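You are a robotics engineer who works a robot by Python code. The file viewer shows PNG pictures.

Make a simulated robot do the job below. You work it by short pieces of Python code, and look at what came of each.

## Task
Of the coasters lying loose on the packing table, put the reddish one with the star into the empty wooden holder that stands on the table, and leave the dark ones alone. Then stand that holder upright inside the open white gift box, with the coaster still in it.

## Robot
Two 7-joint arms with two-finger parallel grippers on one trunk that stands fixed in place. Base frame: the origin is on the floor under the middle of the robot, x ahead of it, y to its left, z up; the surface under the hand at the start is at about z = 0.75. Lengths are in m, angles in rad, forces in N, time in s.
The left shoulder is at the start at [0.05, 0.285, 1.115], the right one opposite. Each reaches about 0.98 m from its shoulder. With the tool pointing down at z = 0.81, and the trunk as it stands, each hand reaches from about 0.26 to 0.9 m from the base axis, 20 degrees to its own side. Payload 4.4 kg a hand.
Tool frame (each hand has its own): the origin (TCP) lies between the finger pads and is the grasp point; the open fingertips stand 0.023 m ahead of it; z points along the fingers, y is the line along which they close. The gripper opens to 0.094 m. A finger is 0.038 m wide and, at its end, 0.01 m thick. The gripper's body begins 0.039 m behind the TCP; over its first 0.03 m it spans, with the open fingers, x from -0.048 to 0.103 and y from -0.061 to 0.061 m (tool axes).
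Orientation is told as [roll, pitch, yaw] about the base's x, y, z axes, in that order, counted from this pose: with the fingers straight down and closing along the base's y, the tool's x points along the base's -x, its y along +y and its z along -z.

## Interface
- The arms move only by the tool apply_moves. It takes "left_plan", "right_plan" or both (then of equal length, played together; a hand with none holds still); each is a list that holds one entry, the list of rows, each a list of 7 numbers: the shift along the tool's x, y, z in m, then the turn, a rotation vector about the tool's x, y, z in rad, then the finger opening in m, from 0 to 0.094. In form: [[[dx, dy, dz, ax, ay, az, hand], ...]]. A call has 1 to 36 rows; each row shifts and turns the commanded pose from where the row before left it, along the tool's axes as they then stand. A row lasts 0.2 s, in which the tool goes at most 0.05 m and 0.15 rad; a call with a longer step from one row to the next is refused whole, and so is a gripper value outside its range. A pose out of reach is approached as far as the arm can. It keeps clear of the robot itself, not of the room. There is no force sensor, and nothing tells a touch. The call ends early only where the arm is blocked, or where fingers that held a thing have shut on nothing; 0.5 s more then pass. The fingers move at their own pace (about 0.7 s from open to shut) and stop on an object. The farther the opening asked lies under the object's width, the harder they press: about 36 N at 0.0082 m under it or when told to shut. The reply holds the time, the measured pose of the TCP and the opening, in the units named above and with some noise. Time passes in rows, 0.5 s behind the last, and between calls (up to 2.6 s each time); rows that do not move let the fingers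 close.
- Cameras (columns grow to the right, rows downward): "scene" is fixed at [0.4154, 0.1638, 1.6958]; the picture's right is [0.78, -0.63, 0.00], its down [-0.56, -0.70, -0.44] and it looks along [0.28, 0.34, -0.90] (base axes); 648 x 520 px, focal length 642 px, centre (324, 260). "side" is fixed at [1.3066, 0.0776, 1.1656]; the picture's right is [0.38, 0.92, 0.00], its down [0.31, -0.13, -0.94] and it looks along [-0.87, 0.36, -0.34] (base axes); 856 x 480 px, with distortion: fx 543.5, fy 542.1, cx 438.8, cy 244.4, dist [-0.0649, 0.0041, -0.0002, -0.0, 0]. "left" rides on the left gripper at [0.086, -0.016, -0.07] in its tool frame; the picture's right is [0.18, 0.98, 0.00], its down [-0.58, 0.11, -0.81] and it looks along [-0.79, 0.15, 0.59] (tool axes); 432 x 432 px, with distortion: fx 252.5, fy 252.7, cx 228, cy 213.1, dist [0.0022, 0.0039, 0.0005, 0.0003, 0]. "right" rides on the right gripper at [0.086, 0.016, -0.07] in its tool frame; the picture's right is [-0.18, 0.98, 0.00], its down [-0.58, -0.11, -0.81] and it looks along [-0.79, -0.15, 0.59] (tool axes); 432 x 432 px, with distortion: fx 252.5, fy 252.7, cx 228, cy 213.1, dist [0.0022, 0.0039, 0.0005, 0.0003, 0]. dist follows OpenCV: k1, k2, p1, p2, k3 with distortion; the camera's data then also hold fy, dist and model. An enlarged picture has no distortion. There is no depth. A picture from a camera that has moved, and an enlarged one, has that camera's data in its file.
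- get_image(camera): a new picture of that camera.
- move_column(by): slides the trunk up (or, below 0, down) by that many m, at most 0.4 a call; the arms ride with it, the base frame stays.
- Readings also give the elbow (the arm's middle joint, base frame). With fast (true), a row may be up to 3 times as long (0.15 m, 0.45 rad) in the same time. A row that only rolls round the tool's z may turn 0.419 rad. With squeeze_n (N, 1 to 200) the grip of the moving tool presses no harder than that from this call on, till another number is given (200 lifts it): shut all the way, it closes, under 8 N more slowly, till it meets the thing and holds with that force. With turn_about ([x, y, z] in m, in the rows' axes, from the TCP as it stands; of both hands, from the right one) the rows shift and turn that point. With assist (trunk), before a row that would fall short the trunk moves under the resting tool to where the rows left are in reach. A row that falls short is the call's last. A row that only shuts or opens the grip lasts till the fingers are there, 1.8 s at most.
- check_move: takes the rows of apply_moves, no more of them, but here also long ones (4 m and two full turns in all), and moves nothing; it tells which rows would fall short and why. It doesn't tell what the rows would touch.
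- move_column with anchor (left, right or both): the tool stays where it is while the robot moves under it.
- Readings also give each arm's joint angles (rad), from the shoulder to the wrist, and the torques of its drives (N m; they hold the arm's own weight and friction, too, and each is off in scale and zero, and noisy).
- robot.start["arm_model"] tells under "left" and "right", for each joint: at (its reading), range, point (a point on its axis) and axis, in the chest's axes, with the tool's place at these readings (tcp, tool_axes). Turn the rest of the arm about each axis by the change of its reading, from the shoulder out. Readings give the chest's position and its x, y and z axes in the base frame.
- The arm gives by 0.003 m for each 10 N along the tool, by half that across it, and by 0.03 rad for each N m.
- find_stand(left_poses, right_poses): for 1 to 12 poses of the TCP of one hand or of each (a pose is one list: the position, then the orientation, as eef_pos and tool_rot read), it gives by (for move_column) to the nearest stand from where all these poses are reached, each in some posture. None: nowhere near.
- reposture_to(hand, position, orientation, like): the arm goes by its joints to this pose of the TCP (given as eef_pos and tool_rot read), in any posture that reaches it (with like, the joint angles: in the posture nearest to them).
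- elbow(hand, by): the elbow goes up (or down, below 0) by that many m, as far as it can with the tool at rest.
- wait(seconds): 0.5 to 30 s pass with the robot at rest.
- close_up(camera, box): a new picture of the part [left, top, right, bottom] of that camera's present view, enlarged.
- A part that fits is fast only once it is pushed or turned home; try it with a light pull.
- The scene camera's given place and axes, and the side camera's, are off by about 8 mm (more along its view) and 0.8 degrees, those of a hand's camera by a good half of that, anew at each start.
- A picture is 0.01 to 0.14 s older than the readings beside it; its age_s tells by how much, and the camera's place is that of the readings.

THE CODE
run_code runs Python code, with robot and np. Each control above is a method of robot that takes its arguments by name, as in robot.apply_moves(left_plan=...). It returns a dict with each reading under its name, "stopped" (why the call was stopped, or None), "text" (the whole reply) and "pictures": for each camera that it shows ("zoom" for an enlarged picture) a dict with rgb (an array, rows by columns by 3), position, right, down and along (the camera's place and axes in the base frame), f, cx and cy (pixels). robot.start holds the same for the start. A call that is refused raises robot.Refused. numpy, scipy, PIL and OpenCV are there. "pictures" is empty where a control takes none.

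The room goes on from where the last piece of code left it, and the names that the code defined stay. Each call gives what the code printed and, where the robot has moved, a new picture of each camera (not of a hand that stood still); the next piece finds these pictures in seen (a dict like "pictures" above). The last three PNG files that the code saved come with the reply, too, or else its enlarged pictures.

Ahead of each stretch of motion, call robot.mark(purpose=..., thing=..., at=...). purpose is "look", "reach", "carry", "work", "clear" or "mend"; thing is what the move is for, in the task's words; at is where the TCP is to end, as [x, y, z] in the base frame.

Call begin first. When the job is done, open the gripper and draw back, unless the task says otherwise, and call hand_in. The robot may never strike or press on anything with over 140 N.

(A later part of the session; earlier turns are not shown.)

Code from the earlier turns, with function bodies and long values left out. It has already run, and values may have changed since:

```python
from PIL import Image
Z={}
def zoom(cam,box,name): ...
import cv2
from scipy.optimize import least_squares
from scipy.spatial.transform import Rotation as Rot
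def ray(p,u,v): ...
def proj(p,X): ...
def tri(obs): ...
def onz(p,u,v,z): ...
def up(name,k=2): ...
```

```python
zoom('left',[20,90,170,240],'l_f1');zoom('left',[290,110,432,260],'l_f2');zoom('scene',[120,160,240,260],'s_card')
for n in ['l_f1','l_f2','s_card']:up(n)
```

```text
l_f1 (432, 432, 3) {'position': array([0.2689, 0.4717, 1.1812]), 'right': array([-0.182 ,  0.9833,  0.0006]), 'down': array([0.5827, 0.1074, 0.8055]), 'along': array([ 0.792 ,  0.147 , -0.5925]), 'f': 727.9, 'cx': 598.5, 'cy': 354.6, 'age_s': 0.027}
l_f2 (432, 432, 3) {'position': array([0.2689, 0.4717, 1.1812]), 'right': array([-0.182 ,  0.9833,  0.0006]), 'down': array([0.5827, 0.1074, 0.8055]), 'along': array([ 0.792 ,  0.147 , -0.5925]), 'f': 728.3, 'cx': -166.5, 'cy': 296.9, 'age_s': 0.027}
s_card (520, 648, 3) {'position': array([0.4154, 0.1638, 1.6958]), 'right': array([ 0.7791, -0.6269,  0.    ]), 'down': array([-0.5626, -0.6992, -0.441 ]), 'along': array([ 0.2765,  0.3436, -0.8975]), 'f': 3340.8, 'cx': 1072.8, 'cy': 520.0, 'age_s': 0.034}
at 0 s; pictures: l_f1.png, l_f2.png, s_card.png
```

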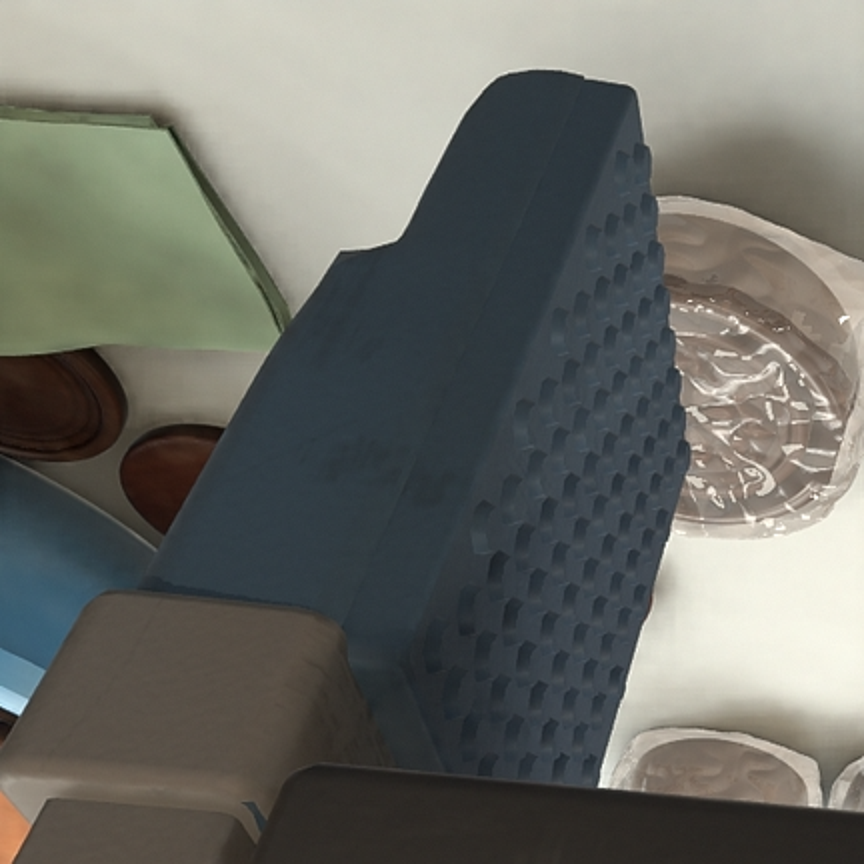

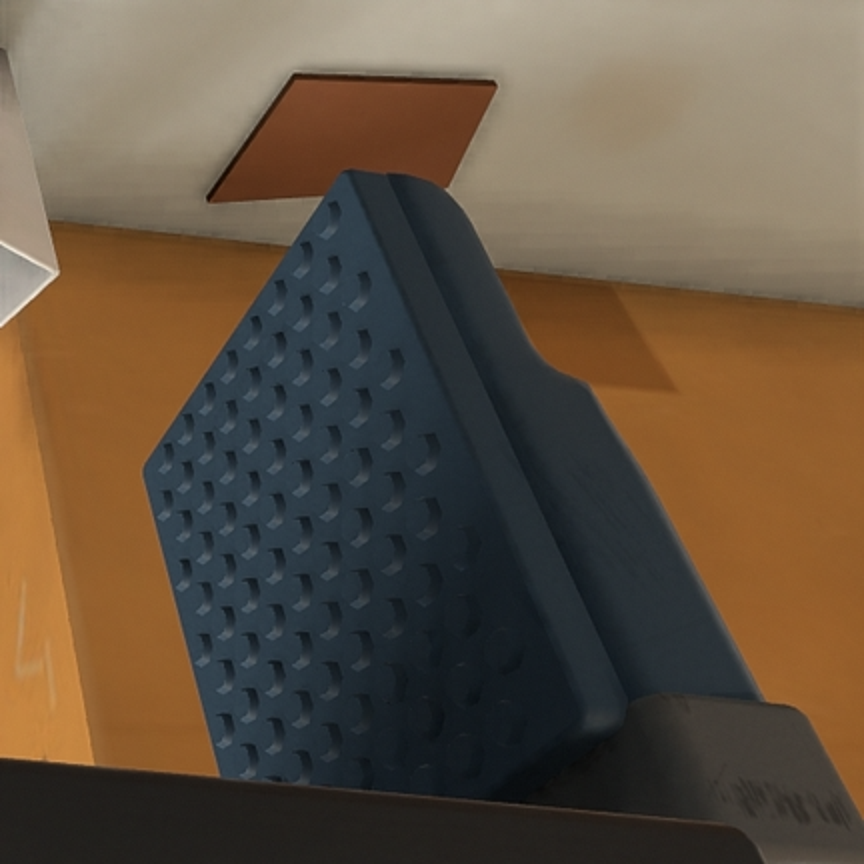

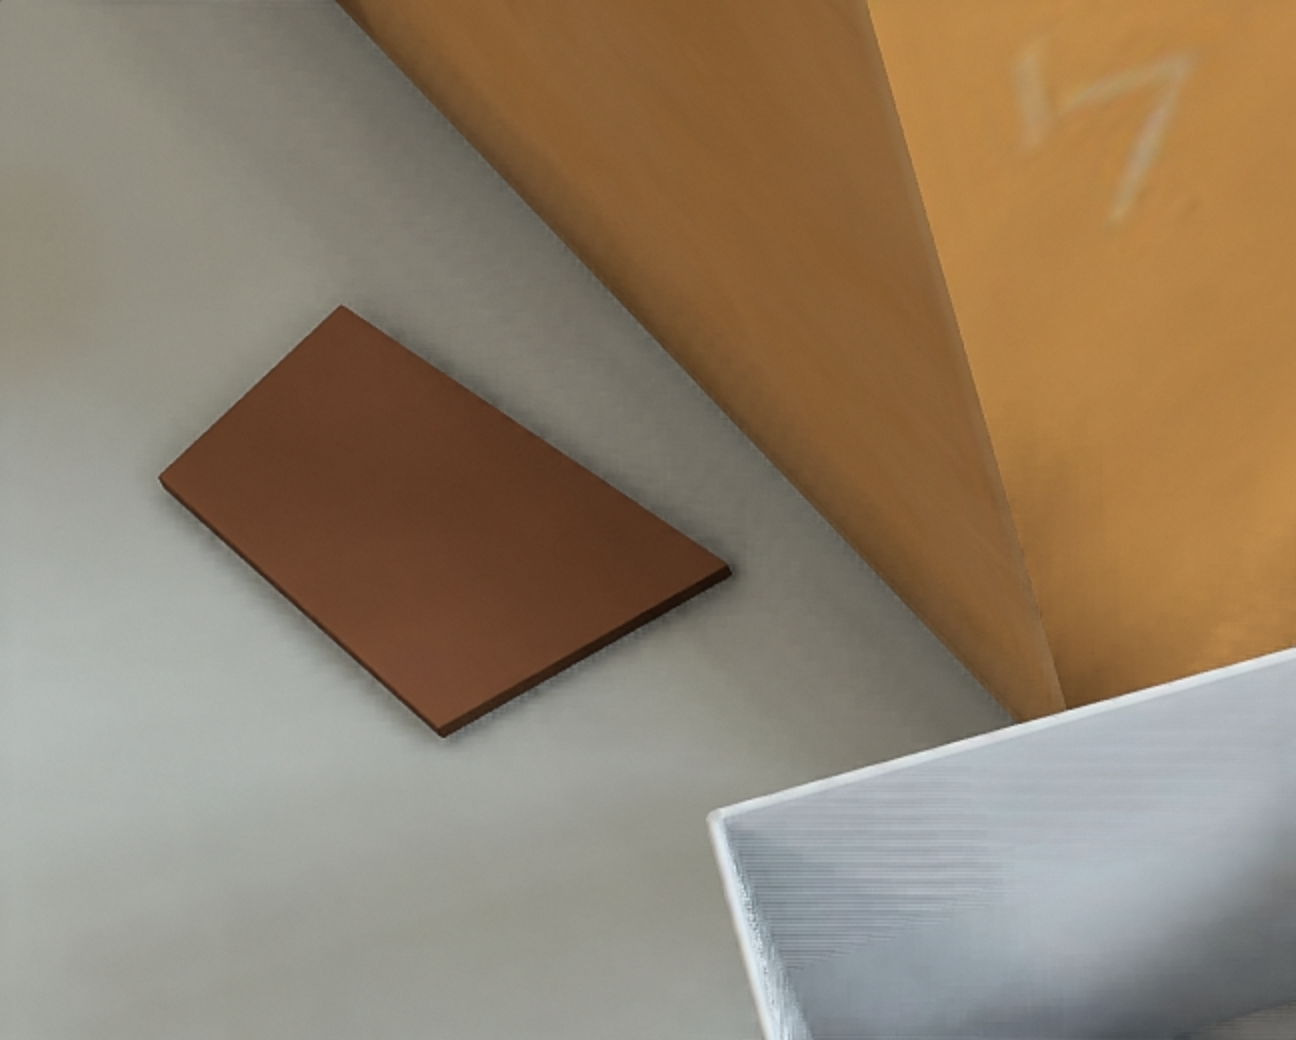

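```python
zoom('left',[0,90,100,190],'l_cl');zoom('scene',[380,400,520,520],'s_cl');zoom('right',[225,55,325,155],'r_cl')
for n in ['l_cl','s_cl','r_cl']:up(n)
```

```text
l_cl (432, 432, 3) {'position': array([0.2689, 0.4717, 1.1812]), 'right': array([-0.182 ,  0.9833,  0.0006]), 'down': array([0.5827, 0.1074, 0.8055]), 'along': array([ 0.792 ,  0.147 , -0.5925]), 'f': 1092.1, 'cx': 983.2, 'cy': 531.6, 'age_s': 0.027}
s_cl (520, 648, 3) {'position': array([0.4154, 0.1638, 1.6958]), 'right': array([ 0.7791, -0.6269,  0.    ]), 'down': array([-0.5626, -0.6992, -0.441 ]), 'along': array([ 0.2765,  0.3436, -0.8975]), 'f': 2784.0, 'cx': -222.0, 'cy': -606.7, 'age_s': 0.034}
r_cl (432, 432, 3) {'position': array([0.415 , 0.1142, 1.1207]), 'right': array([ 0.1842,  0.9828, -0.0004]), 'down': array([ 0.582 , -0.1088,  0.8059]), 'along': array([ 0.7921, -0.1488, -0.5921]), 'f': 1091.2, 'cx': 12.9, 'cy': 682.4, 'age_s': 0.048}
at 0 s; pictures: l_cl.png, s_cl.png, r_cl.png
```

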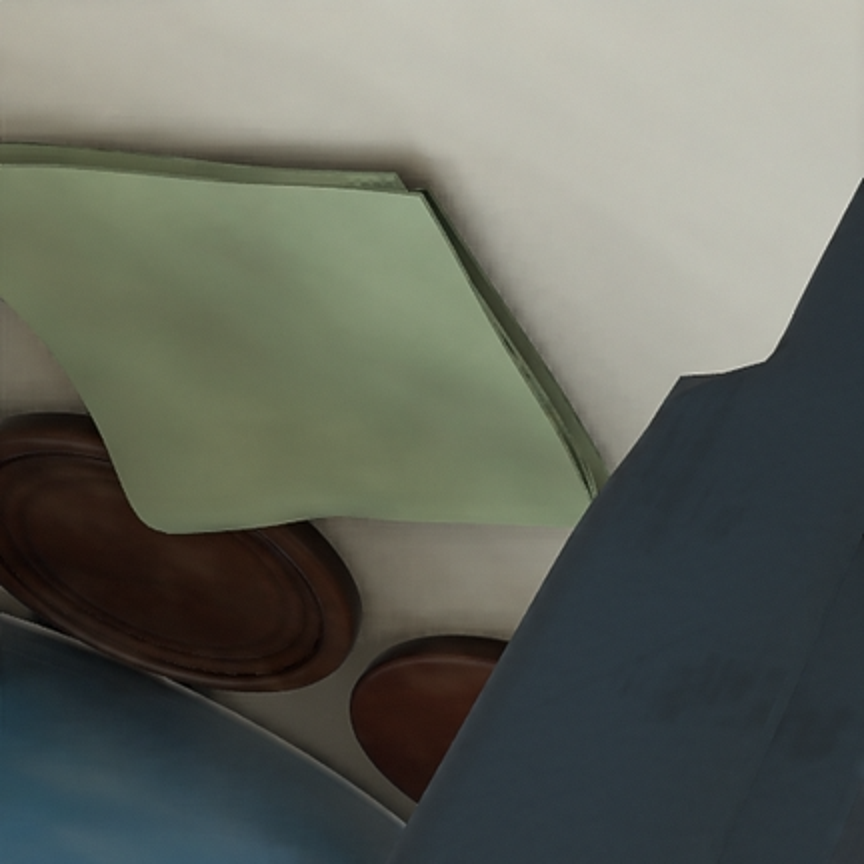

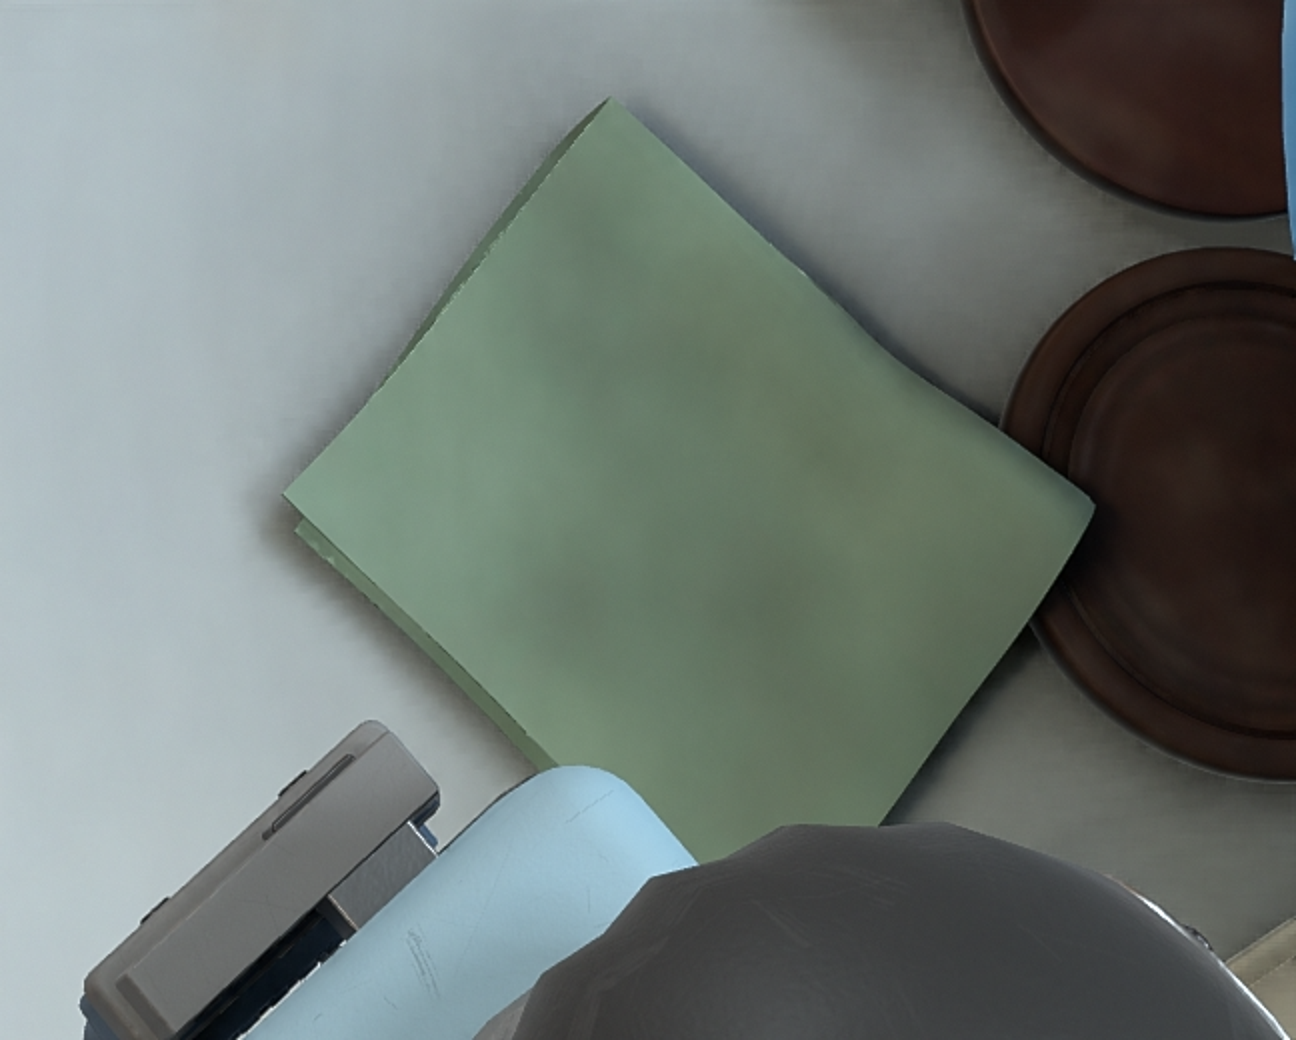

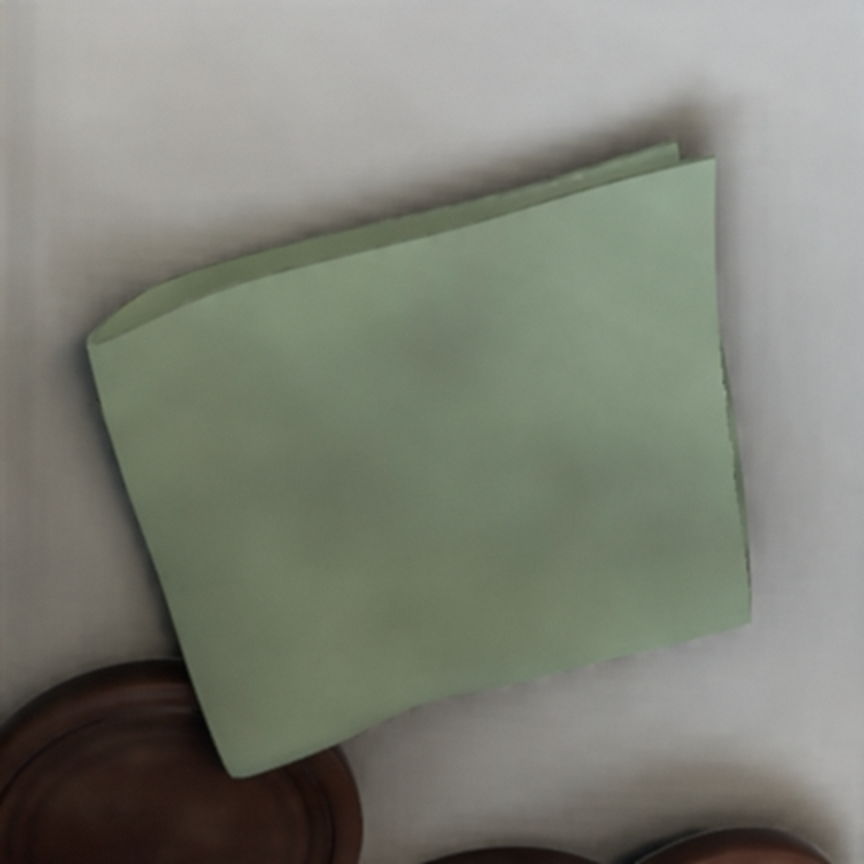

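```python
R0=np.diag([-1.,1,-1])
def Rof(rpy): return Rot.from_euler('xyz',rpy).as_matrix()@R0
def rpyof(R): return Rot.from_matrix(R@R0.T).as_euler('xyz')
S=robot.start
for k in ['scene','side','left','right']: Z[k+'0']=S['pictures'][k]
camof=lambda n:{'s_':'scene','d_':'side','l_':'left','r_':'right','sc':'scene','si':'side','le':'left','ri':'right'}[n[:2]]
# tool poses, from readings
TP={'L0':(np.array(S['left_eef_pos']),Rof(S['left_tool_rot'])),'R0':(np.array(S['right_eef_pos']),Rof(S['right_tool_rot']))}
def h(u,v): return (u/2,v/2)
W={'A':[('s_bx',126,129),('d_bx',540,62.5),('l_bx6',*h(787,547)),('s_card',*h(708,814))],
'B':[('s_bx',413,48.5),('d_bx',616,167),('l_bx6',*h(479,831)),('l_ho6',*h(653,385))],
'C':[('s_bx',502,316),('d_bx',267,169),('l_bx6',*h(65,660))],
'D':[('s_bx',198,406),('d_bx',234.5,65),('l_bx6',*h(320,290))],
'Cb':[('s_bx',508,404),('d_bx',257,417),('l_bx6',*h(96,408))],
'Db':[('s_bx',235,486),('l_bx6',*h(322,40))],
'n1':[('s_ho6',*h(512,112)),('d_ho6',*h(1277,218)),('l_ho6',*h(635,612))],
'n2':[('s_ho6',*h(338,236)),('d_ho6',*h(1100,106)),('l_ho6',*h(672,526))],
'n3':[('s_ho6',*h(790,718)),('d_ho6',*h(445,244)),('l_ho6',*h(210,474))],
'n4':[('s_ho6',*h(967,596)),('d_ho6',*h(610,357)),('l_ho6',*h(190,561))],
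'star':[('s_co6',*h(553,428)),('d_co6',*h(895,362))],
'd1':[('s_co6',*h(430,310)),('d_co6',*h(1098,343))],'d2':[('s_co6',*h(632,293)),('d_co6',*h(1033,462))],
'd3':[('s_co6',*h(720,465)),('d_co6',*h(772,443))],'d4':[('s_co6',*h(568,585)),('d_co6',*h(695,315))],'d5':[('s_co6',*h(392,485)),('d_co6',*h(895,258))],
'flower':[('s_co6',*h(938,462)),('d_co6',*h(718,738))],
'dk':[('s_co6',*h(1277,655)),('r_co',308,317)],
'k1':[('s_card',*h(159,477)),('l_f2',*h(497,85))],'k2':[('s_card',*h(441,728)),('l_f2',*h(295,79))],'k3':[('s_card',*h(728,565)),('l_f2',*h(208,202))],
'g1':[('s_cl',*h(282,494)),('l_cl',*h(421,195)),('r_cl',*h(716,158))],'g2':[('s_cl',*h(294,531)),('l_cl',*h(397,173)),('r_cl',*h(677,143))],
'g3':[('s_cl',*h(609,96)),('r_cl',*h(751,623))],'g4':[('s_cl',*h(1094,503)),('r_cl',*h(235,778))]}
# tool-fixed marks: (picture, tool pose, name, u, v)
T=[('l_f2','L0',('tip',1,1),*h(345,169)),('l_f2','L0',('tip',-1,1),*h(142,470)),('l_f1','L0',('tip',1,-1),*h(635,86)),
('d_lg','L0',('tip',1,1),514,428),('d_lg','L0',('tip',-1,1),553,434),('d_lg','L0',('tip',-1,-1),338,441),
('d_rg','R0',('tip',-1,-1),316,426),('d_rg','R0',('tip',-1,1),577,409),
('right0','R0',('tip',1,1),830/2.5,335/2.5),('right0','R0',('tip',1,-1),298/2.5,412/2.5)]
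for (u,v),j in zip([(309,233),(362,231),(486,227),(536,225)],[-2,-1,1,2]):T.append(('d_rg','R0',('scr',-1,j),u,v))
for (u,v),j in zip([(364,253),(405,253),(544,253)],[-2,-1,2]):T.append(('d_lg','L0',('scr',-1,j),u,v))
for (u,v),j in zip([(93,258),(175,263),(346,275),(407,281)],[-2,-1,1,2]):T.append(('left0','L0',('scr',1,j),u,v))
for (u,v),j in zip([(165,796),(316,788),(733,767),(931,756)],[-2,-1,1,2]):T.append(('right0','R0',('scr',1,j),u/2.5,v/2.5))
CAMS=['scene','side','left','right']
def corr(p,c):
    M=np.array([p['right'],p['down'],p['along']],float).T
    q=dict(p);q['position']=np.array(p['position'])+M@c[:3];M2=M@Rot.from_rotvec(c[3:]).as_matrix()
    q['right'],q['down'],q['along']=M2.T;return q
def bundle(show=True):
    global CC,P,G
    names=list(W);tps=list(TP)
    x0=np.r_[np.zeros(24),[0.019,0.047,0.023,0.028,0.022,0.04,-0.05],np.zeros(6*len(tps)),np.concatenate([tri([(Z[n],u,v) for n,u,v in W[k]])[0] for k in names])]
    def un(x): return {c:x[6*i:6*i+6] for i,c in enumerate(CAMS)},x[24:31],{t:x[31+6*i:37+6*i] for i,t in enumerate(tps)},dict(zip(names,x[31+6*len(tps):].reshape(-1,3)))
    def f(x,dbg=False):
        cc,g,dt,P=un(x);r=[];Q={}
        def q(n):
            if n not in Q:Q[n]=corr(Z[n],cc[camof(n)])
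            return Q[n]
        for c in CAMS:
            sg=np.array([.005,.005,.008,.008,.008,.008])*(1 if c in('scene','side') else .6);r+=list(cc[c]/sg)
        r+=list((g[:3]-[0.0185,0.047,0.0225])/0.0006)
        for t in tps:r+=list(dt[t]/np.array([.0008]*3+[.002]*3))
        for k in names:
            for n,u,v in W[k]:
                e=proj(q(n),P[k])[0]-[u,v];dist=np.linalg.norm(P[k]-q(n)['position']);sg=np.hypot(0.7,q(n)['f']*0.0004/dist);r+=list(e/sg)
                if dbg and np.abs(e/sg).max()>1.5:print(k,n,e)
        for n,t,(a,i,j),u,v in T:
            L=np.array([i*g[0],j*g[1],g[2]]) if a=='tip' else np.array([i*g[3],np.sign(j)*g[3+abs(j)],g[6]])
            X=TP[t][0]+dt[t][:3]+Rot.from_rotvec(dt[t][3:]).apply(TP[t][1]@L)
            e=proj(q(n),X)[0]-[u,v];dist=np.linalg.norm(X-q(n)['position']);sg=np.hypot(0.8,q(n)['f']*0.0005/dist);r+=list(e/sg)
            if dbg and np.abs(e/sg).max()>1.5:print(n,a,i,j,e)
        for grp in(['A','B','C','D'],['n1','n2','n3','n4'],['k1','k2','k3'],['Cb','Db']):
            z=np.array([P[k][2] for k in grp]);r+=list((z-z.mean())/0.0004)
        r+=list((P['C']-P['Cb'])[:2]/0.0005)+list((P['D']-P['Db'])[:2]/0.0005)
        r.append((P['k2'][2]-P['Db'][2]-0.002)/0.001);r.append((P['g2'][2]-P['Db'][2]-0.001)/0.002)
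        return np.array(r)
    o=least_squares(f,x0,loss='soft_l1',x_scale=0.001)
    CC,G,dt,P=un(o.x);f(o.x,True)
    sd=np.sqrt(np.diag(np.linalg.inv(o.jac.T@o.jac)));_,_,_,SP=un(sd)
    print('cost',o.cost,CC,G,dt)
    if show:
        for k in names:print(k,P[k],SP[k])
bundle()
def C(n):return corr(Z[n],CC[camof(n)])
```

```text
cost 20.412091269083678 {'scene': array([-0.0036, -0.0048, -0.0195, -0.0127,  0.0087,  0.0122]), 'side': array([ 0.0008,  0.0022, -0.0016,  0.0006, -0.0049,  0.0009]), 'left': array([-0.0026,  0.0067, -0.0001, -0.0012, -0.0017,  0.0048]), 'right': array([ 0.    , -0.004 , -0.0008,  0.0004,  0.0047, -0.0022])} [ 0.0185  0.0477  0.0226  0.0263  0.0216  0.0393 -0.0485] {'L0': array([-0.0002, -0.0003, -0.0005,  0.0002, -0.0004, -0.0004]), 'R0': array([ 0.0002,  0.0003,  0.0004,  0.0004, -0.0002, -0.0001])}
A [0.5348 0.634  0.8606] [0.0012 0.0014 0.0013]
B [0.6586 0.5851 0.8606] [0.0013 0.0013 0.0013]
C [0.6073 0.4567 0.8605] [0.0012 0.0011 0.0013]
D [0.4838 0.5057 0.8605] [0.001  0.0011 0.0013]
Cb [0.6071 0.4566 0.7514] [0.0012 0.0011 0.0015]
Db [0.4837 0.5059 0.7516] [0.0011 0.0011 0.0016]
n1 [0.7893 0.6169 0.8139] [0.0016 0.0016 0.0015]
n2 [0.7582 0.6171 0.814 ] [0.0015 0.0016 0.0015]
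n3 [0.7569 0.5205 0.8139] [0.0015 0.0014 0.0015]
n4 [0.7876 0.5202 0.8138] [0.0015 0.0014 0.0015]
star [0.8008 0.2795 0.7641] [0.0017 0.0012 0.0016]
d1 [0.8015 0.3018 0.7607] [0.0016 0.0012 0.0016]
d2 [0.8218 0.286  0.7647] [0.0017 0.0013 0.0016]
d3 [0.8125 0.2617 0.7674] [0.0017 0.0012 0.0016]
d4 [0.7868 0.263  0.765 ] [0.0016 0.0012 0.0016]
d5 [0.7805 0.2876 0.7611] [0.0016 0.0012 0.0016]
flower [0.8392 0.2455 0.757 ] [0.0018 0.0013 0.0017]
dk [0.8498 0.1987 0.7652] [0.0022 0.0013 0.0027]
k1 [0.5158 0.8031 0.7536] [0.0015 0.0021 0.0018]
k2 [0.5258 0.7338 0.7536] [0.0014 0.0019 0.0018]
k3 [0.5791 0.7292 0.7536] [0.0015 0.0019 0.0018]
g1 [0.5947 0.193  0.7586] [0.0013 0.0011 0.0018]
g2 [0.593  0.1875 0.7548] [0.0013 0.0011 0.0018]
g3 [0.6823 0.2054 0.7602] [0.0017 0.0011 0.0024]
g4 [0.6949 0.1061 0.7677] [0.0019 0.0013 0.0025]
at 0 s; pictures: none, as the robot has not moved
```

```python
def fitc(X):
    X=np.array(X)[:,:2];A=np.c_[2*X,np.ones(len(X))];s=np.linalg.lstsq(A,(X**2).sum(1),rcond=None)[0];r=np.sqrt(s[2]+s[:2]@s[:2])
    return s[:2],round(r,4),round(np.abs(np.linalg.norm(X-s[:2],axis=1)-r).max(),4)
p=C('s_ho6')
print('inner',fitc([onz(p,u/2,v/2,0.813) for u,v in [(305,420),(335,545),(400,635),(500,697),(640,722),(778,706),(948,586),(985,500),(993,400),(940,260),(830,172),(660,122),(522,135),(358,255),(320,330)]]))
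print('outer',fitc([onz(p,u/2,v/2,0.812) for u,v in [(246,440),(265,330),(320,232),(504,106),(650,81),(850,128),(980,240),(1050,420),(990,614),(800,745),(640,773),(470,738),(320,610)]]))
for a,b in [((781,706),(947,586)),((800,745),(990,614)),((358,255),(522,135)),((320,232),(504,106))]:
    A_,B_=onz(p,a[0]/2,a[1]/2,.8125),onz(p,b[0]/2,b[1]/2,.8125);print('notch',A_,B_,np.linalg.norm(A_-B_))
for z in [.756,.759,.762,.765]:print('floor',z,fitc([onz(p,u/2,v/2,z) for u,v in [(340,535),(380,455),(450,390),(560,348),(720,350),(830,398),(920,490)]]))
print('notch bottom',tri([(p,820/2,875/2),(C('d_ho6'),420/2,595/2)]))
D=np.array([P['d%d'%i] for i in range(1,6)]);cc_=D.mean(0);n=np.linalg.svd(D-cc_)[2][2];n*=np.sign(n[2]);print('coaster',cc_,n,np.degrees(np.arccos(n[2])),np.degrees(np.arctan2(n[1],n[0])))
# groove circle fit in both views
gs=[(290,410),(330,295),(420,212),(540,182),(660,205),(770,285),(826,430),(790,560),(690,648),(570,672),(440,640),(335,545)]
gd=[(566,335),(610,255),(720,207),(850,195),(1000,215),(1150,278),(1235,390),(1190,470),(1080,522),(930,535),(780,512),(640,445)]
def gres(x):
    c=x[:3];n=np.array([x[3],x[4],1.]);n/=np.linalg.norm(n);r=[]
    for nm,L in(('s_co6',gs),('d_co6',gd)):
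        for u,v in L:
            o,d=ray(C(nm),u/2,v/2);X=o+d*((c-o)@n)/(d@n);r.append(np.linalg.norm(X-c)-x[5])
    return r
o=least_squares(gres,np.r_[cc_,n[:2],.034]);print(o.x,np.abs(o.fun).max());cT=o.x[:3];cN=np.r_[o.x[3:5],1];cN/=np.linalg.norm(cN);print(cN,np.degrees(np.arccos(cN[2])),np.degrees(np.arctan2(cN[1],cN[0])))
for nm,a,b in(('s_co6',(238,430),(874,440)),('d_co6',(499,370),(1293,430))):
    q=C(nm);o1,d1=ray(q,a[0]/2,a[1]/2);o2,d2=ray(q,b[0]/2,b[1]/2);print('dia',np.arccos(d1@d2)*np.linalg.norm(cT-cN*.004-o1))
# top-down map at z=0.76
def ortho(p,x0,x1,y0,y1,z,res=0.0005):
    xs=np.arange(x1,x0,-res);ys=np.arange(y1,y0,-res);YY,XX=np.meshgrid(ys,xs)
    uv=proj(p,np.c_[XX.ravel(),YY.ravel(),np.full(XX.size,z)]).astype(np.float32)
    im=cv2.remap(p['rgb'],uv[:,0].reshape(XX.shape)-.5,uv[:,1].reshape(XX.shape)-.5,cv2.INTER_CUBIC)
    for x in np.arange(np.ceil(x0*20)/20,x1,.05):
        r=int((x1-x)/res);cv2.line(im,(0,r),(im.shape[1],r),(255,255,0),1);cv2.putText(im,'%.2f'%x,(2,r-2),0,.45,(255,0,0),1)
    for y in np.arange(np.ceil(y0*20)/20,y1,.05):
        r=int((y1-y)/res);cv2.line(im,(r,0),(r,im.shape[0]),(255,255,0),1);cv2.putText(im,'%.2f'%y,(r+2,12),0,.45,(255,0,0),1)
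    return im
Image.fromarray(ortho(C('scene0'),.42,1.05,.05,.8,.76,.0007)).save('top.png')
print('carton corner top',tri([(C('scene0'),200,151),(C('side0'),601,161)]))
zc=tri([(C('scene0'),200,151),(C('side0'),601,161)])[0][2];print(onz(C('scene0'),413,13,zc),onz(C('scene0'),250,215,.7515),onz(C('scene0'),365,122,.7515))
for z in(.85,.87,.89):print('basin',z,fitc([onz(C('scene0'),u,v,z) for u,v in[(640,279),(590,293),(548,330),(527,380),(524,420),(535,475),(558,518)]]),fitc([onz(C('side0'),u,v,z) for u,v in[(0,355),(100,322),(250,305),(320,320),(375,360),(392,410),(380,465)]]))
```

```text
inner (array([0.7729, 0.5685]), np.float64(0.0471), np.float64(0.0012))
outer (array([0.7731, 0.5686]), np.float64(0.0541), np.float64(0.0009))
notch [0.7579 0.5236 0.8125] [0.7869 0.5234 0.8125] 0.028980919457955907
notch [0.756  0.5175 0.8125] [0.7885 0.5165 0.8125] 0.03248482367347498
notch [0.759  0.6138 0.8125] [0.7887 0.6144 0.8125] 0.02963467257093022
notch [0.7574 0.6199 0.8125] [0.7898 0.6196 0.8125] 0.032408467883083894
floor 0.756 (array([0.7746, 0.5711]), np.float64(0.0444), np.float64(0.0004))
floor 0.759 (array([0.7734, 0.5699]), np.float64(0.0443), np.float64(0.0004))
floor 0.762 (array([0.7723, 0.5686]), np.float64(0.0441), np.float64(0.0004))
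floor 0.765 (array([0.7712, 0.5673]), np.float64(0.044), np.float64(0.0004))
notch bottom (array([0.7616, 0.5175, 0.7692]), [0.0002, 0.0002])
coaster [0.8006 0.28   0.7638] [-0.081   0.1408  0.9867] 9.34705754262846 119.93040349365813
[ 0.8015  0.2796  0.7652 -0.0809  0.1449  0.034 ] 0.000582955024327779
[-0.0798  0.1429  0.9865] 9.420548176847493 119.17672563647776
dia 0.08050814102882013
dia 0.08118325619924725
carton corner top (array([0.6023, 0.6515, 0.9997]), [0.0025, 0.0025])
[0.9959 0.6559 0.9997] [0.6612 0.6611 0.7515] [0.9435 0.6835 0.7515]
basin 0.85 (array([ 0.8903, -0.0286]), np.float64(0.2235), np.float64(0.0011)) (array([ 0.8268, -0.0319]), np.float64(0.2399), np.float64(0.0028))
basin 0.87 (array([ 0.8792, -0.0242]), np.float64(0.2183), np.float64(0.0011)) (array([ 0.8575, -0.025 ]), np.float64(0.2246), np.float64(0.0026))
basin 0.89 (array([ 0.8681, -0.0198]), np.float64(0.2132), np.float64(0.001)) (array([ 0.8882, -0.018 ]), np.float64(0.2093), np.float64(0.0024))
at 0 s; pictures: top.png
```

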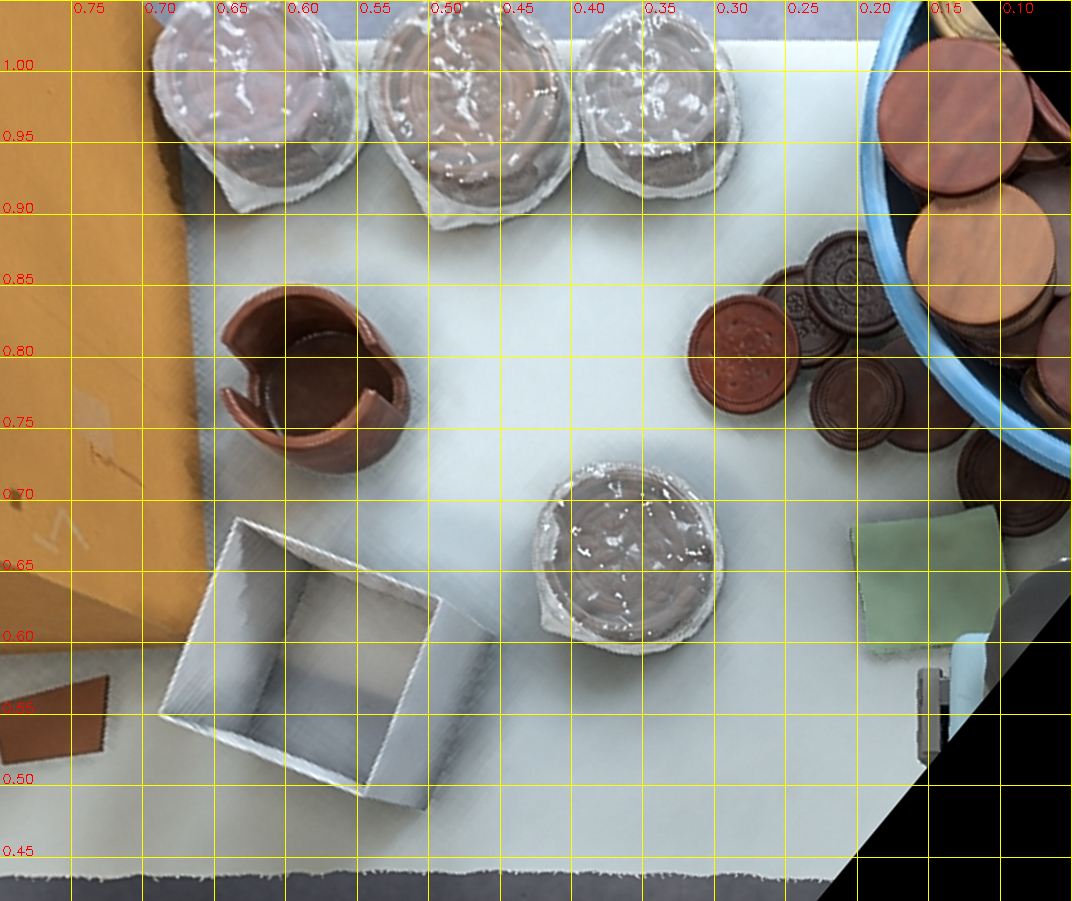

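```python
print('wrapped top',tri([(C('scene0'),365,338),(C('side0'),448,320)]))
# carton top edge: plane intersection of both views
def plane(p,a,b):
    o,d1=ray(p,*a);_,d2=ray(p,*b);return o,np.cross(d1,d2)
o2,n2=plane(C('side0'),(601,161),(855,241))
for uv in[(200,151),(270,106),(340,60),(412,14)]:
    o,d=ray(C('scene0'),*uv);print('carton',o+d*((o2-o)@n2)/(d@n2))
print('dark A',fitc([onz(C('s_co'),u,v,.757) for u,v in[(304,116),(340,114),(375,125),(402,146),(270,255),(300,280),(340,290)]]))
print('dark B',fitc([onz(C('s_co'),u,v,.763) for u,v in[(208,360),(230,308),(300,281),(365,305),(395,370),(370,432),(305,455),(238,428)]]))
from scipy.interpolate import CubicSpline
from scipy.spatial.transform import Slerp
cur=[np.array([0.3545,0.4888,1.113]),Rof([0,0,0])]
def rows_of(poses,start=None):
    p,R=start or cur;rows=[]
    for q,Q,g in poses:
        rows.append([*map(float,R.T@(q-p)),*map(float,Rot.from_matrix(R.T@Q).as_rotvec()),float(g)]);p,R=q,Q
    return rows
def path(ctrl,R1,g0,g1=None,n=10,rot=(0,1),start=None):
    """Bezier from the present pose through control points, eased in and out"""
    from math import comb
    p0,Ra=start or cur;g1=g0 if g1 is None else g1
    Pc=np.array([p0]+list(ctrl));m=len(Pc)-1;t=np.linspace(0,1,400)
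    B=sum(comb(m,i)*(t**i*(1-t)**(m-i))[:,None]*Pc[i] for i in range(m+1))
    L=np.r_[0,np.cumsum(np.linalg.norm(np.diff(B,axis=0),axis=1))]+t*1e-9;L/=L[-1]
    sl=Slerp([0,1],Rot.from_matrix([Ra,R1]));out=[]
    for k in range(1,n+1):
        s=.5-.5*np.cos(np.pi*k/n);w=np.clip((s-rot[0])/(rot[1]-rot[0]),0,1)
        out.append((np.array([np.interp(s,L,B[:,j]) for j in range(3)]),sl(w).as_matrix(),g0+(g1-g0)*w))
    return out
def go(poses,**kw):
    global last
    last=robot.apply_moves(left_plan=[rows_of(poses)],**kw)
    cur[0],cur[1]=poses[-1][0].copy(),poses[-1][1].copy()
    print('stopped',last['stopped'],'t',last['time_s'],'pos',last['left_eef_pos'],'want',cur[0],'rot',last['left_tool_rot'],'want',rpyof(cur[1]),'grip',last['left_gripper_width'],'elbow',last['left_elbow'],'\n q',last['left_joint angles'],'tau',last['left_joint torques'],last['chest position'])
def frame(n,azy):
    z=-n/np.linalg.norm(n);y=np.array([np.cos(azy),np.sin(azy),0]);y-=z*(y@z);y/=np.linalg.norm(y);return np.c_[np.cross(y,z),y,z]
Rg=frame(cN,np.radians(29));pg=cT-cN*0.008+cN*0.023+Rg[:,0]*0.005
pre=pg+cN*0.06
print(pg,rpyof(Rg))
up_=np.array([0,0,1.])
chk=[(pre,Rg,.094),(pg,Rg,.094),(pg+[0,0,.1],Rg,.08),(np.array([.768,.5685,.87]),Rof([0,0,0]),.08),(np.array([.768,.5685,.838]),Rof([0,0,0]),.08),(np.array([.733,.537,.87]),Rof([0,0,np.radians(-52)]),.04),(np.array([.733,.537,.823]),Rof([0,0,np.radians(-52)]),.04),(np.array([.733,.537,.96]),Rof([0,0,np.radians(-52)]),.04),(np.array([.53,.527,.96]),Rof([0,0,np.radians(-66)]),.04),(np.array([.53,.527,.825]),Rof([0,0,np.radians(-66)]),.04)]
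print(robot.check_move(left_plan=[rows_of(chk)])['text'])
```

```text
wrapped top (array([0.6556, 0.3583, 0.7944]), [0.0012, 0.0012])
carton [0.6048 0.6568 0.996 ]
carton [0.725  0.6587 0.9933]
carton [0.8573 0.6626 0.9898]
carton [1.0039 0.6644 0.9867]
dark A (array([0.8299, 0.2379]), np.float64(0.0365), np.float64(0.0004))
dark B (array([0.7692, 0.2002]), np.float64(0.0346), np.float64(0.0013))
[0.7979 0.286  0.7792] [ 0.0005 -0.1644 -1.0647]
every row is in reach
at 0 s; pictures: scene, side
```

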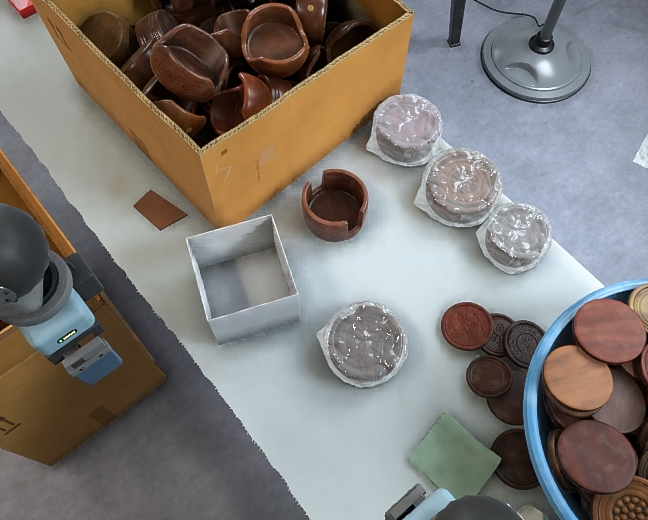

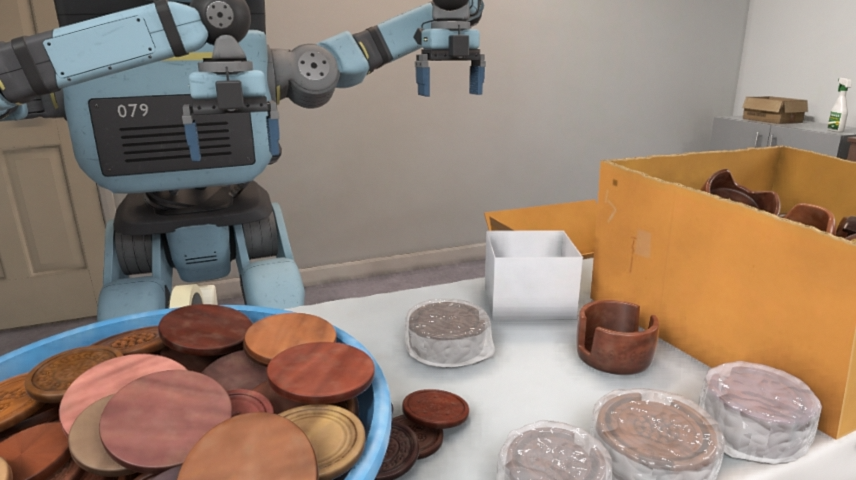

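```python
pre=pg+cN*0.045
ps=path([np.array([.62,.38,1.06]),pre+cN*0.12,pre],Rg,.094,n=20,rot=(0,.9))
r=np.array(rows_of(ps));print(np.linalg.norm(r[:,:3],axis=1).max(),np.linalg.norm(r[:,3:6],axis=1).max())
robot.mark(purpose='reach',thing='reddish coaster with the star',at=[float(v) for v in pg])
go(ps)
Z['left1']=last['pictures'].get('left')
zoom('left',[90,40,370,320],'l_p1');zoom('side',[350,270,530,450],'d_p1')
for n in['l_p1','d_p1']:up(n)
```

```text
0.04624245072807796 0.09351493135482748
stopped None t 6.9 pos [0.7924, 0.2923, 0.8213] want [0.7943 0.2925 0.8236] rot [0.0, -0.163, -1.065] want [ 0.0005 -0.1644 -1.0647] grip 0.0941 elbow [0.4134, 0.4705, 1.0194] 
 q [1.304, 0.511, -1.382, 0.977, 1.442, -1.356, -0.625] tau [32.31, 1.82, 8.34, 2.74, 0.22, 0.15, 0.03] [0.0002, 0.0008, 1.1143]
l_p1 (432, 432, 3) {'position': array([0.7325, 0.3696, 0.8759]), 'right': array([ 0.7725,  0.6344, -0.0286]), 'down': array([ 0.3093, -0.3364,  0.8894]), 'along': array([ 0.5546, -0.696 , -0.4562]), 'f': 390.1, 'cx': 213.0, 'cy': 267.0, 'age_s': 0.026}
d_p1 (479, 856, 3) {'position': array([1.3066, 0.0776, 1.1656]), 'right': array([0.3811, 0.9245, 0.    ]), 'down': array([ 0.3098, -0.1277, -0.9422]), 'along': array([-0.8711,  0.3591, -0.3351]), 'f': 1423.8, 'cx': 424.7, 'cy': -67.3, 'age_s': 0.042}
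at 7 s; pictures: scene, left, side, l_p1.png, d_p1.png
```

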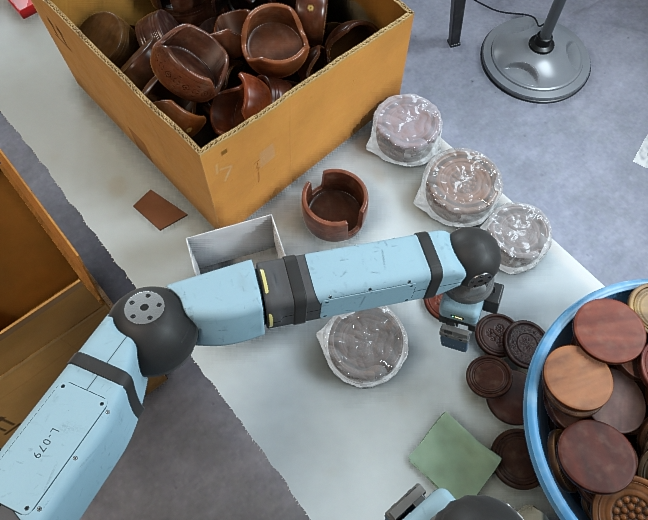

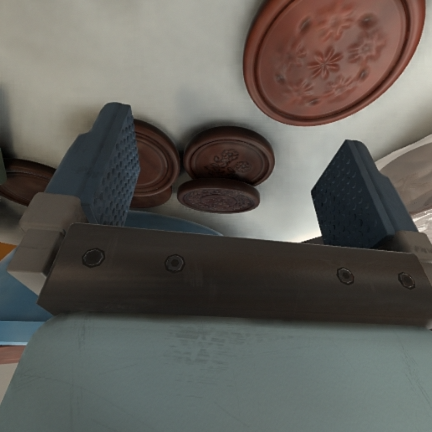

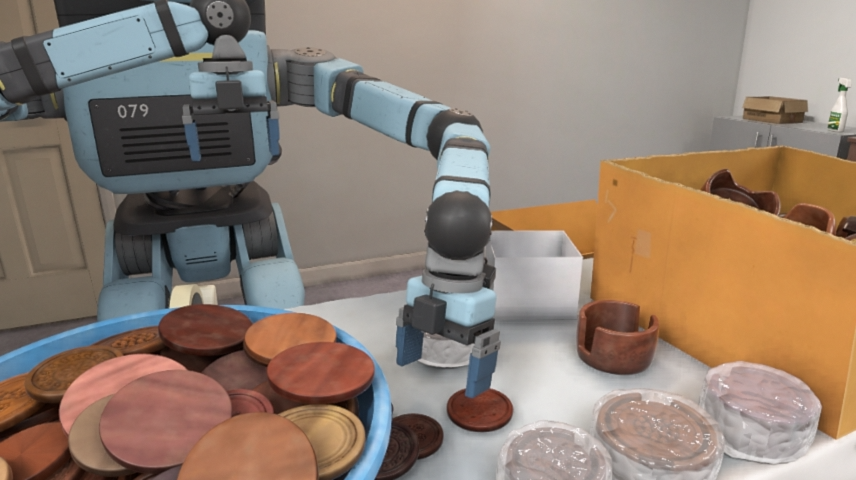

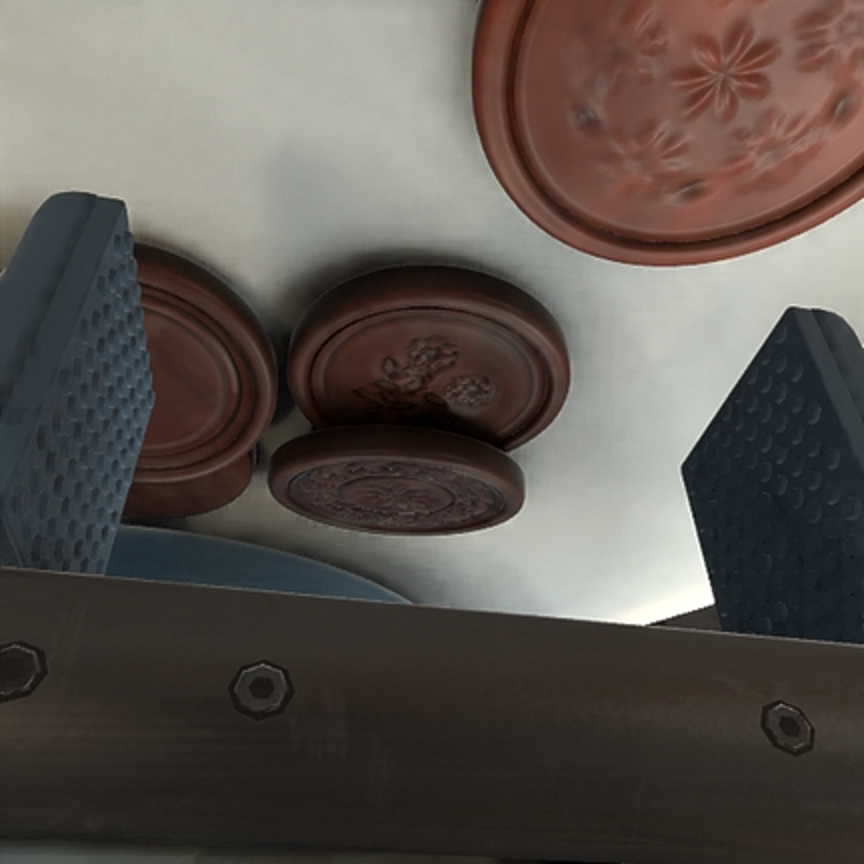

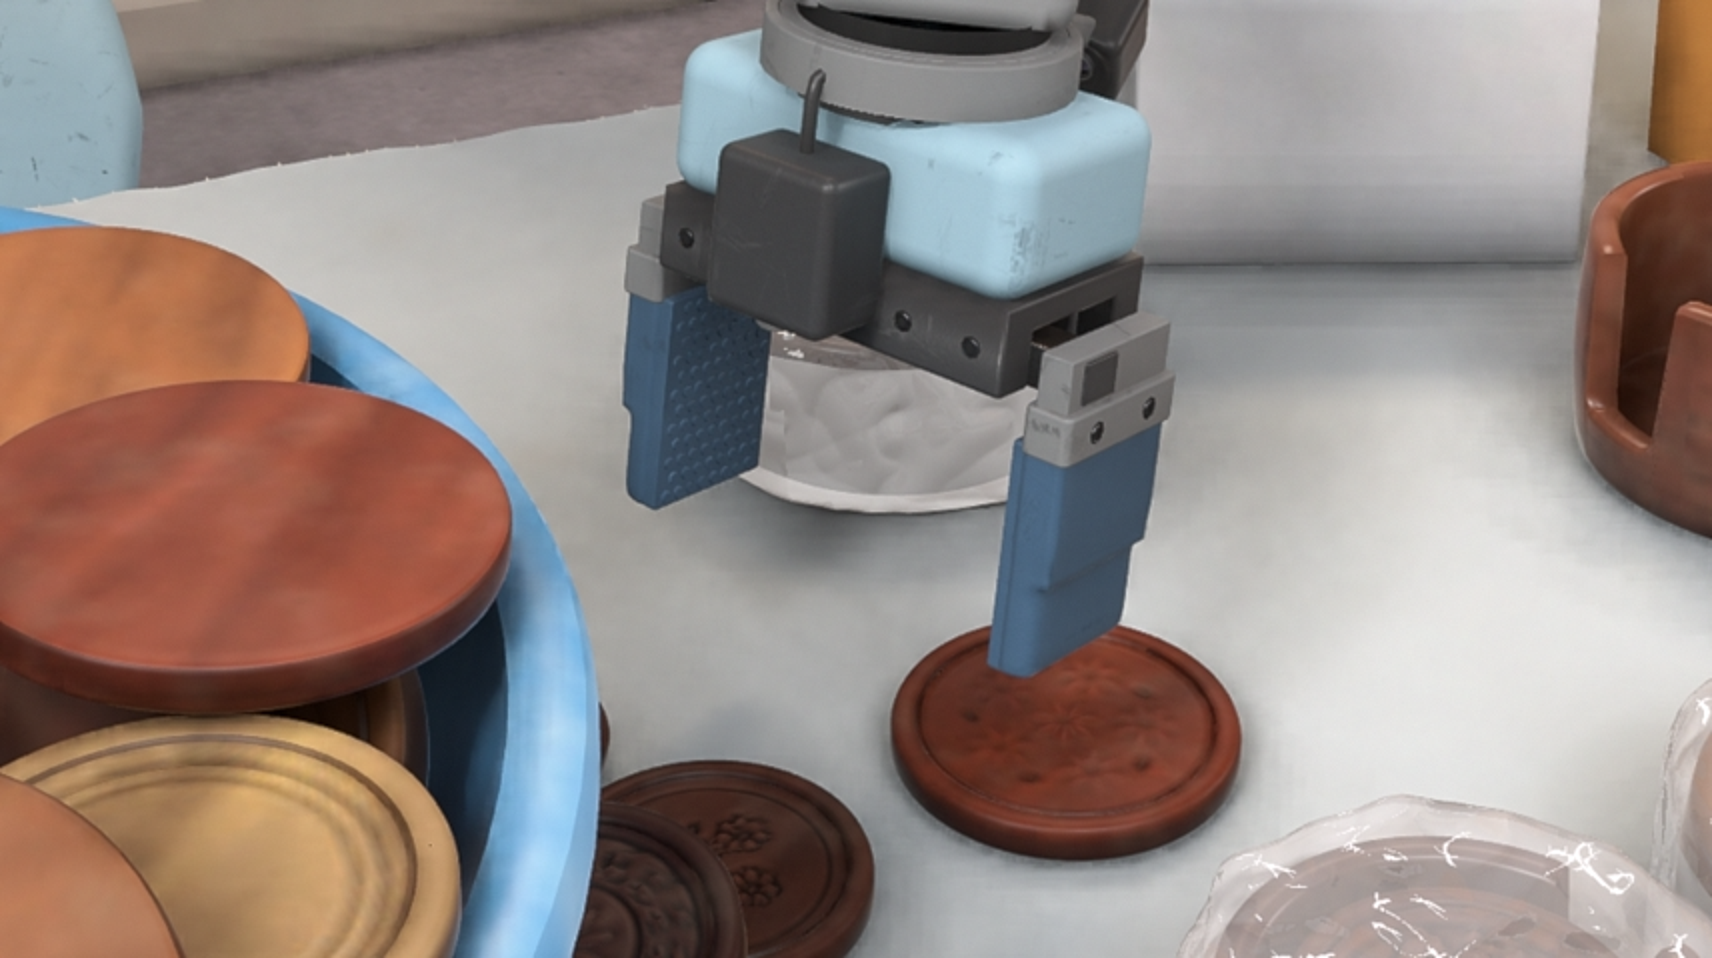

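```python
zoom('left',[232,0,432,140],'l_c1');zoom('side',[435,372,530,452],'d_c1');zoom('scene',[400,270,500,360],'s_c1')
for n in['l_c1','d_c1','s_c1']:up(n)
print(tri([(C('l_p1'),724/2,72/2),(C('d_p1'),1066/2,719/2)]))
print('flower',tri([(C('l_p1'),470/2,390/2),(C('d_p1'),756/2,887/2)]),P['flower'])
rs=[robot.get_image(camera='left') for i in range(6)]
print([r.get('left_eef_pos') for r in rs],[r.get('time_s') for r in rs])
```

```text
l_c1 (432, 432, 3) {'position': array([0.7325, 0.3696, 0.8759]), 'right': array([ 0.7725,  0.6344, -0.0286]), 'down': array([ 0.3093, -0.3364,  0.8894]), 'along': array([ 0.5546, -0.696 , -0.4562]), 'f': 547.5, 'cx': -8.6, 'cy': 492.8, 'age_s': 0.026}
d_c1 (479, 856, 3) {'position': array([1.3066, 0.0776, 1.1656]), 'right': array([0.3811, 0.9245, 0.    ]), 'down': array([ 0.3098, -0.1277, -0.9422]), 'along': array([-0.8711,  0.3591, -0.3351]), 'f': 3167.2, 'cx': 170.2, 'cy': -748.3, 'age_s': 0.042}
s_c1 (520, 648, 3) {'position': array([0.4154, 0.1638, 1.6958]), 'right': array([ 0.7791, -0.6269,  0.    ]), 'down': array([-0.5626, -0.6992, -0.441 ]), 'along': array([ 0.2765,  0.3436, -0.8975]), 'f': 3712.0, 'cx': -404.0, 'cy': -57.8, 'age_s': 0.033}
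(array([0.8153, 0.3328, 0.7584]), [0.0012, 0.0012])
flower (array([0.8409, 0.2457, 0.7577]), [0.0, 0.0]) [0.8392 0.2455 0.757 ]
[None, None, None, None, None, None] [None, None, None, None, None, None]
at 7 s; pictures: l_c1.png, d_c1.png, s_c1.png
```

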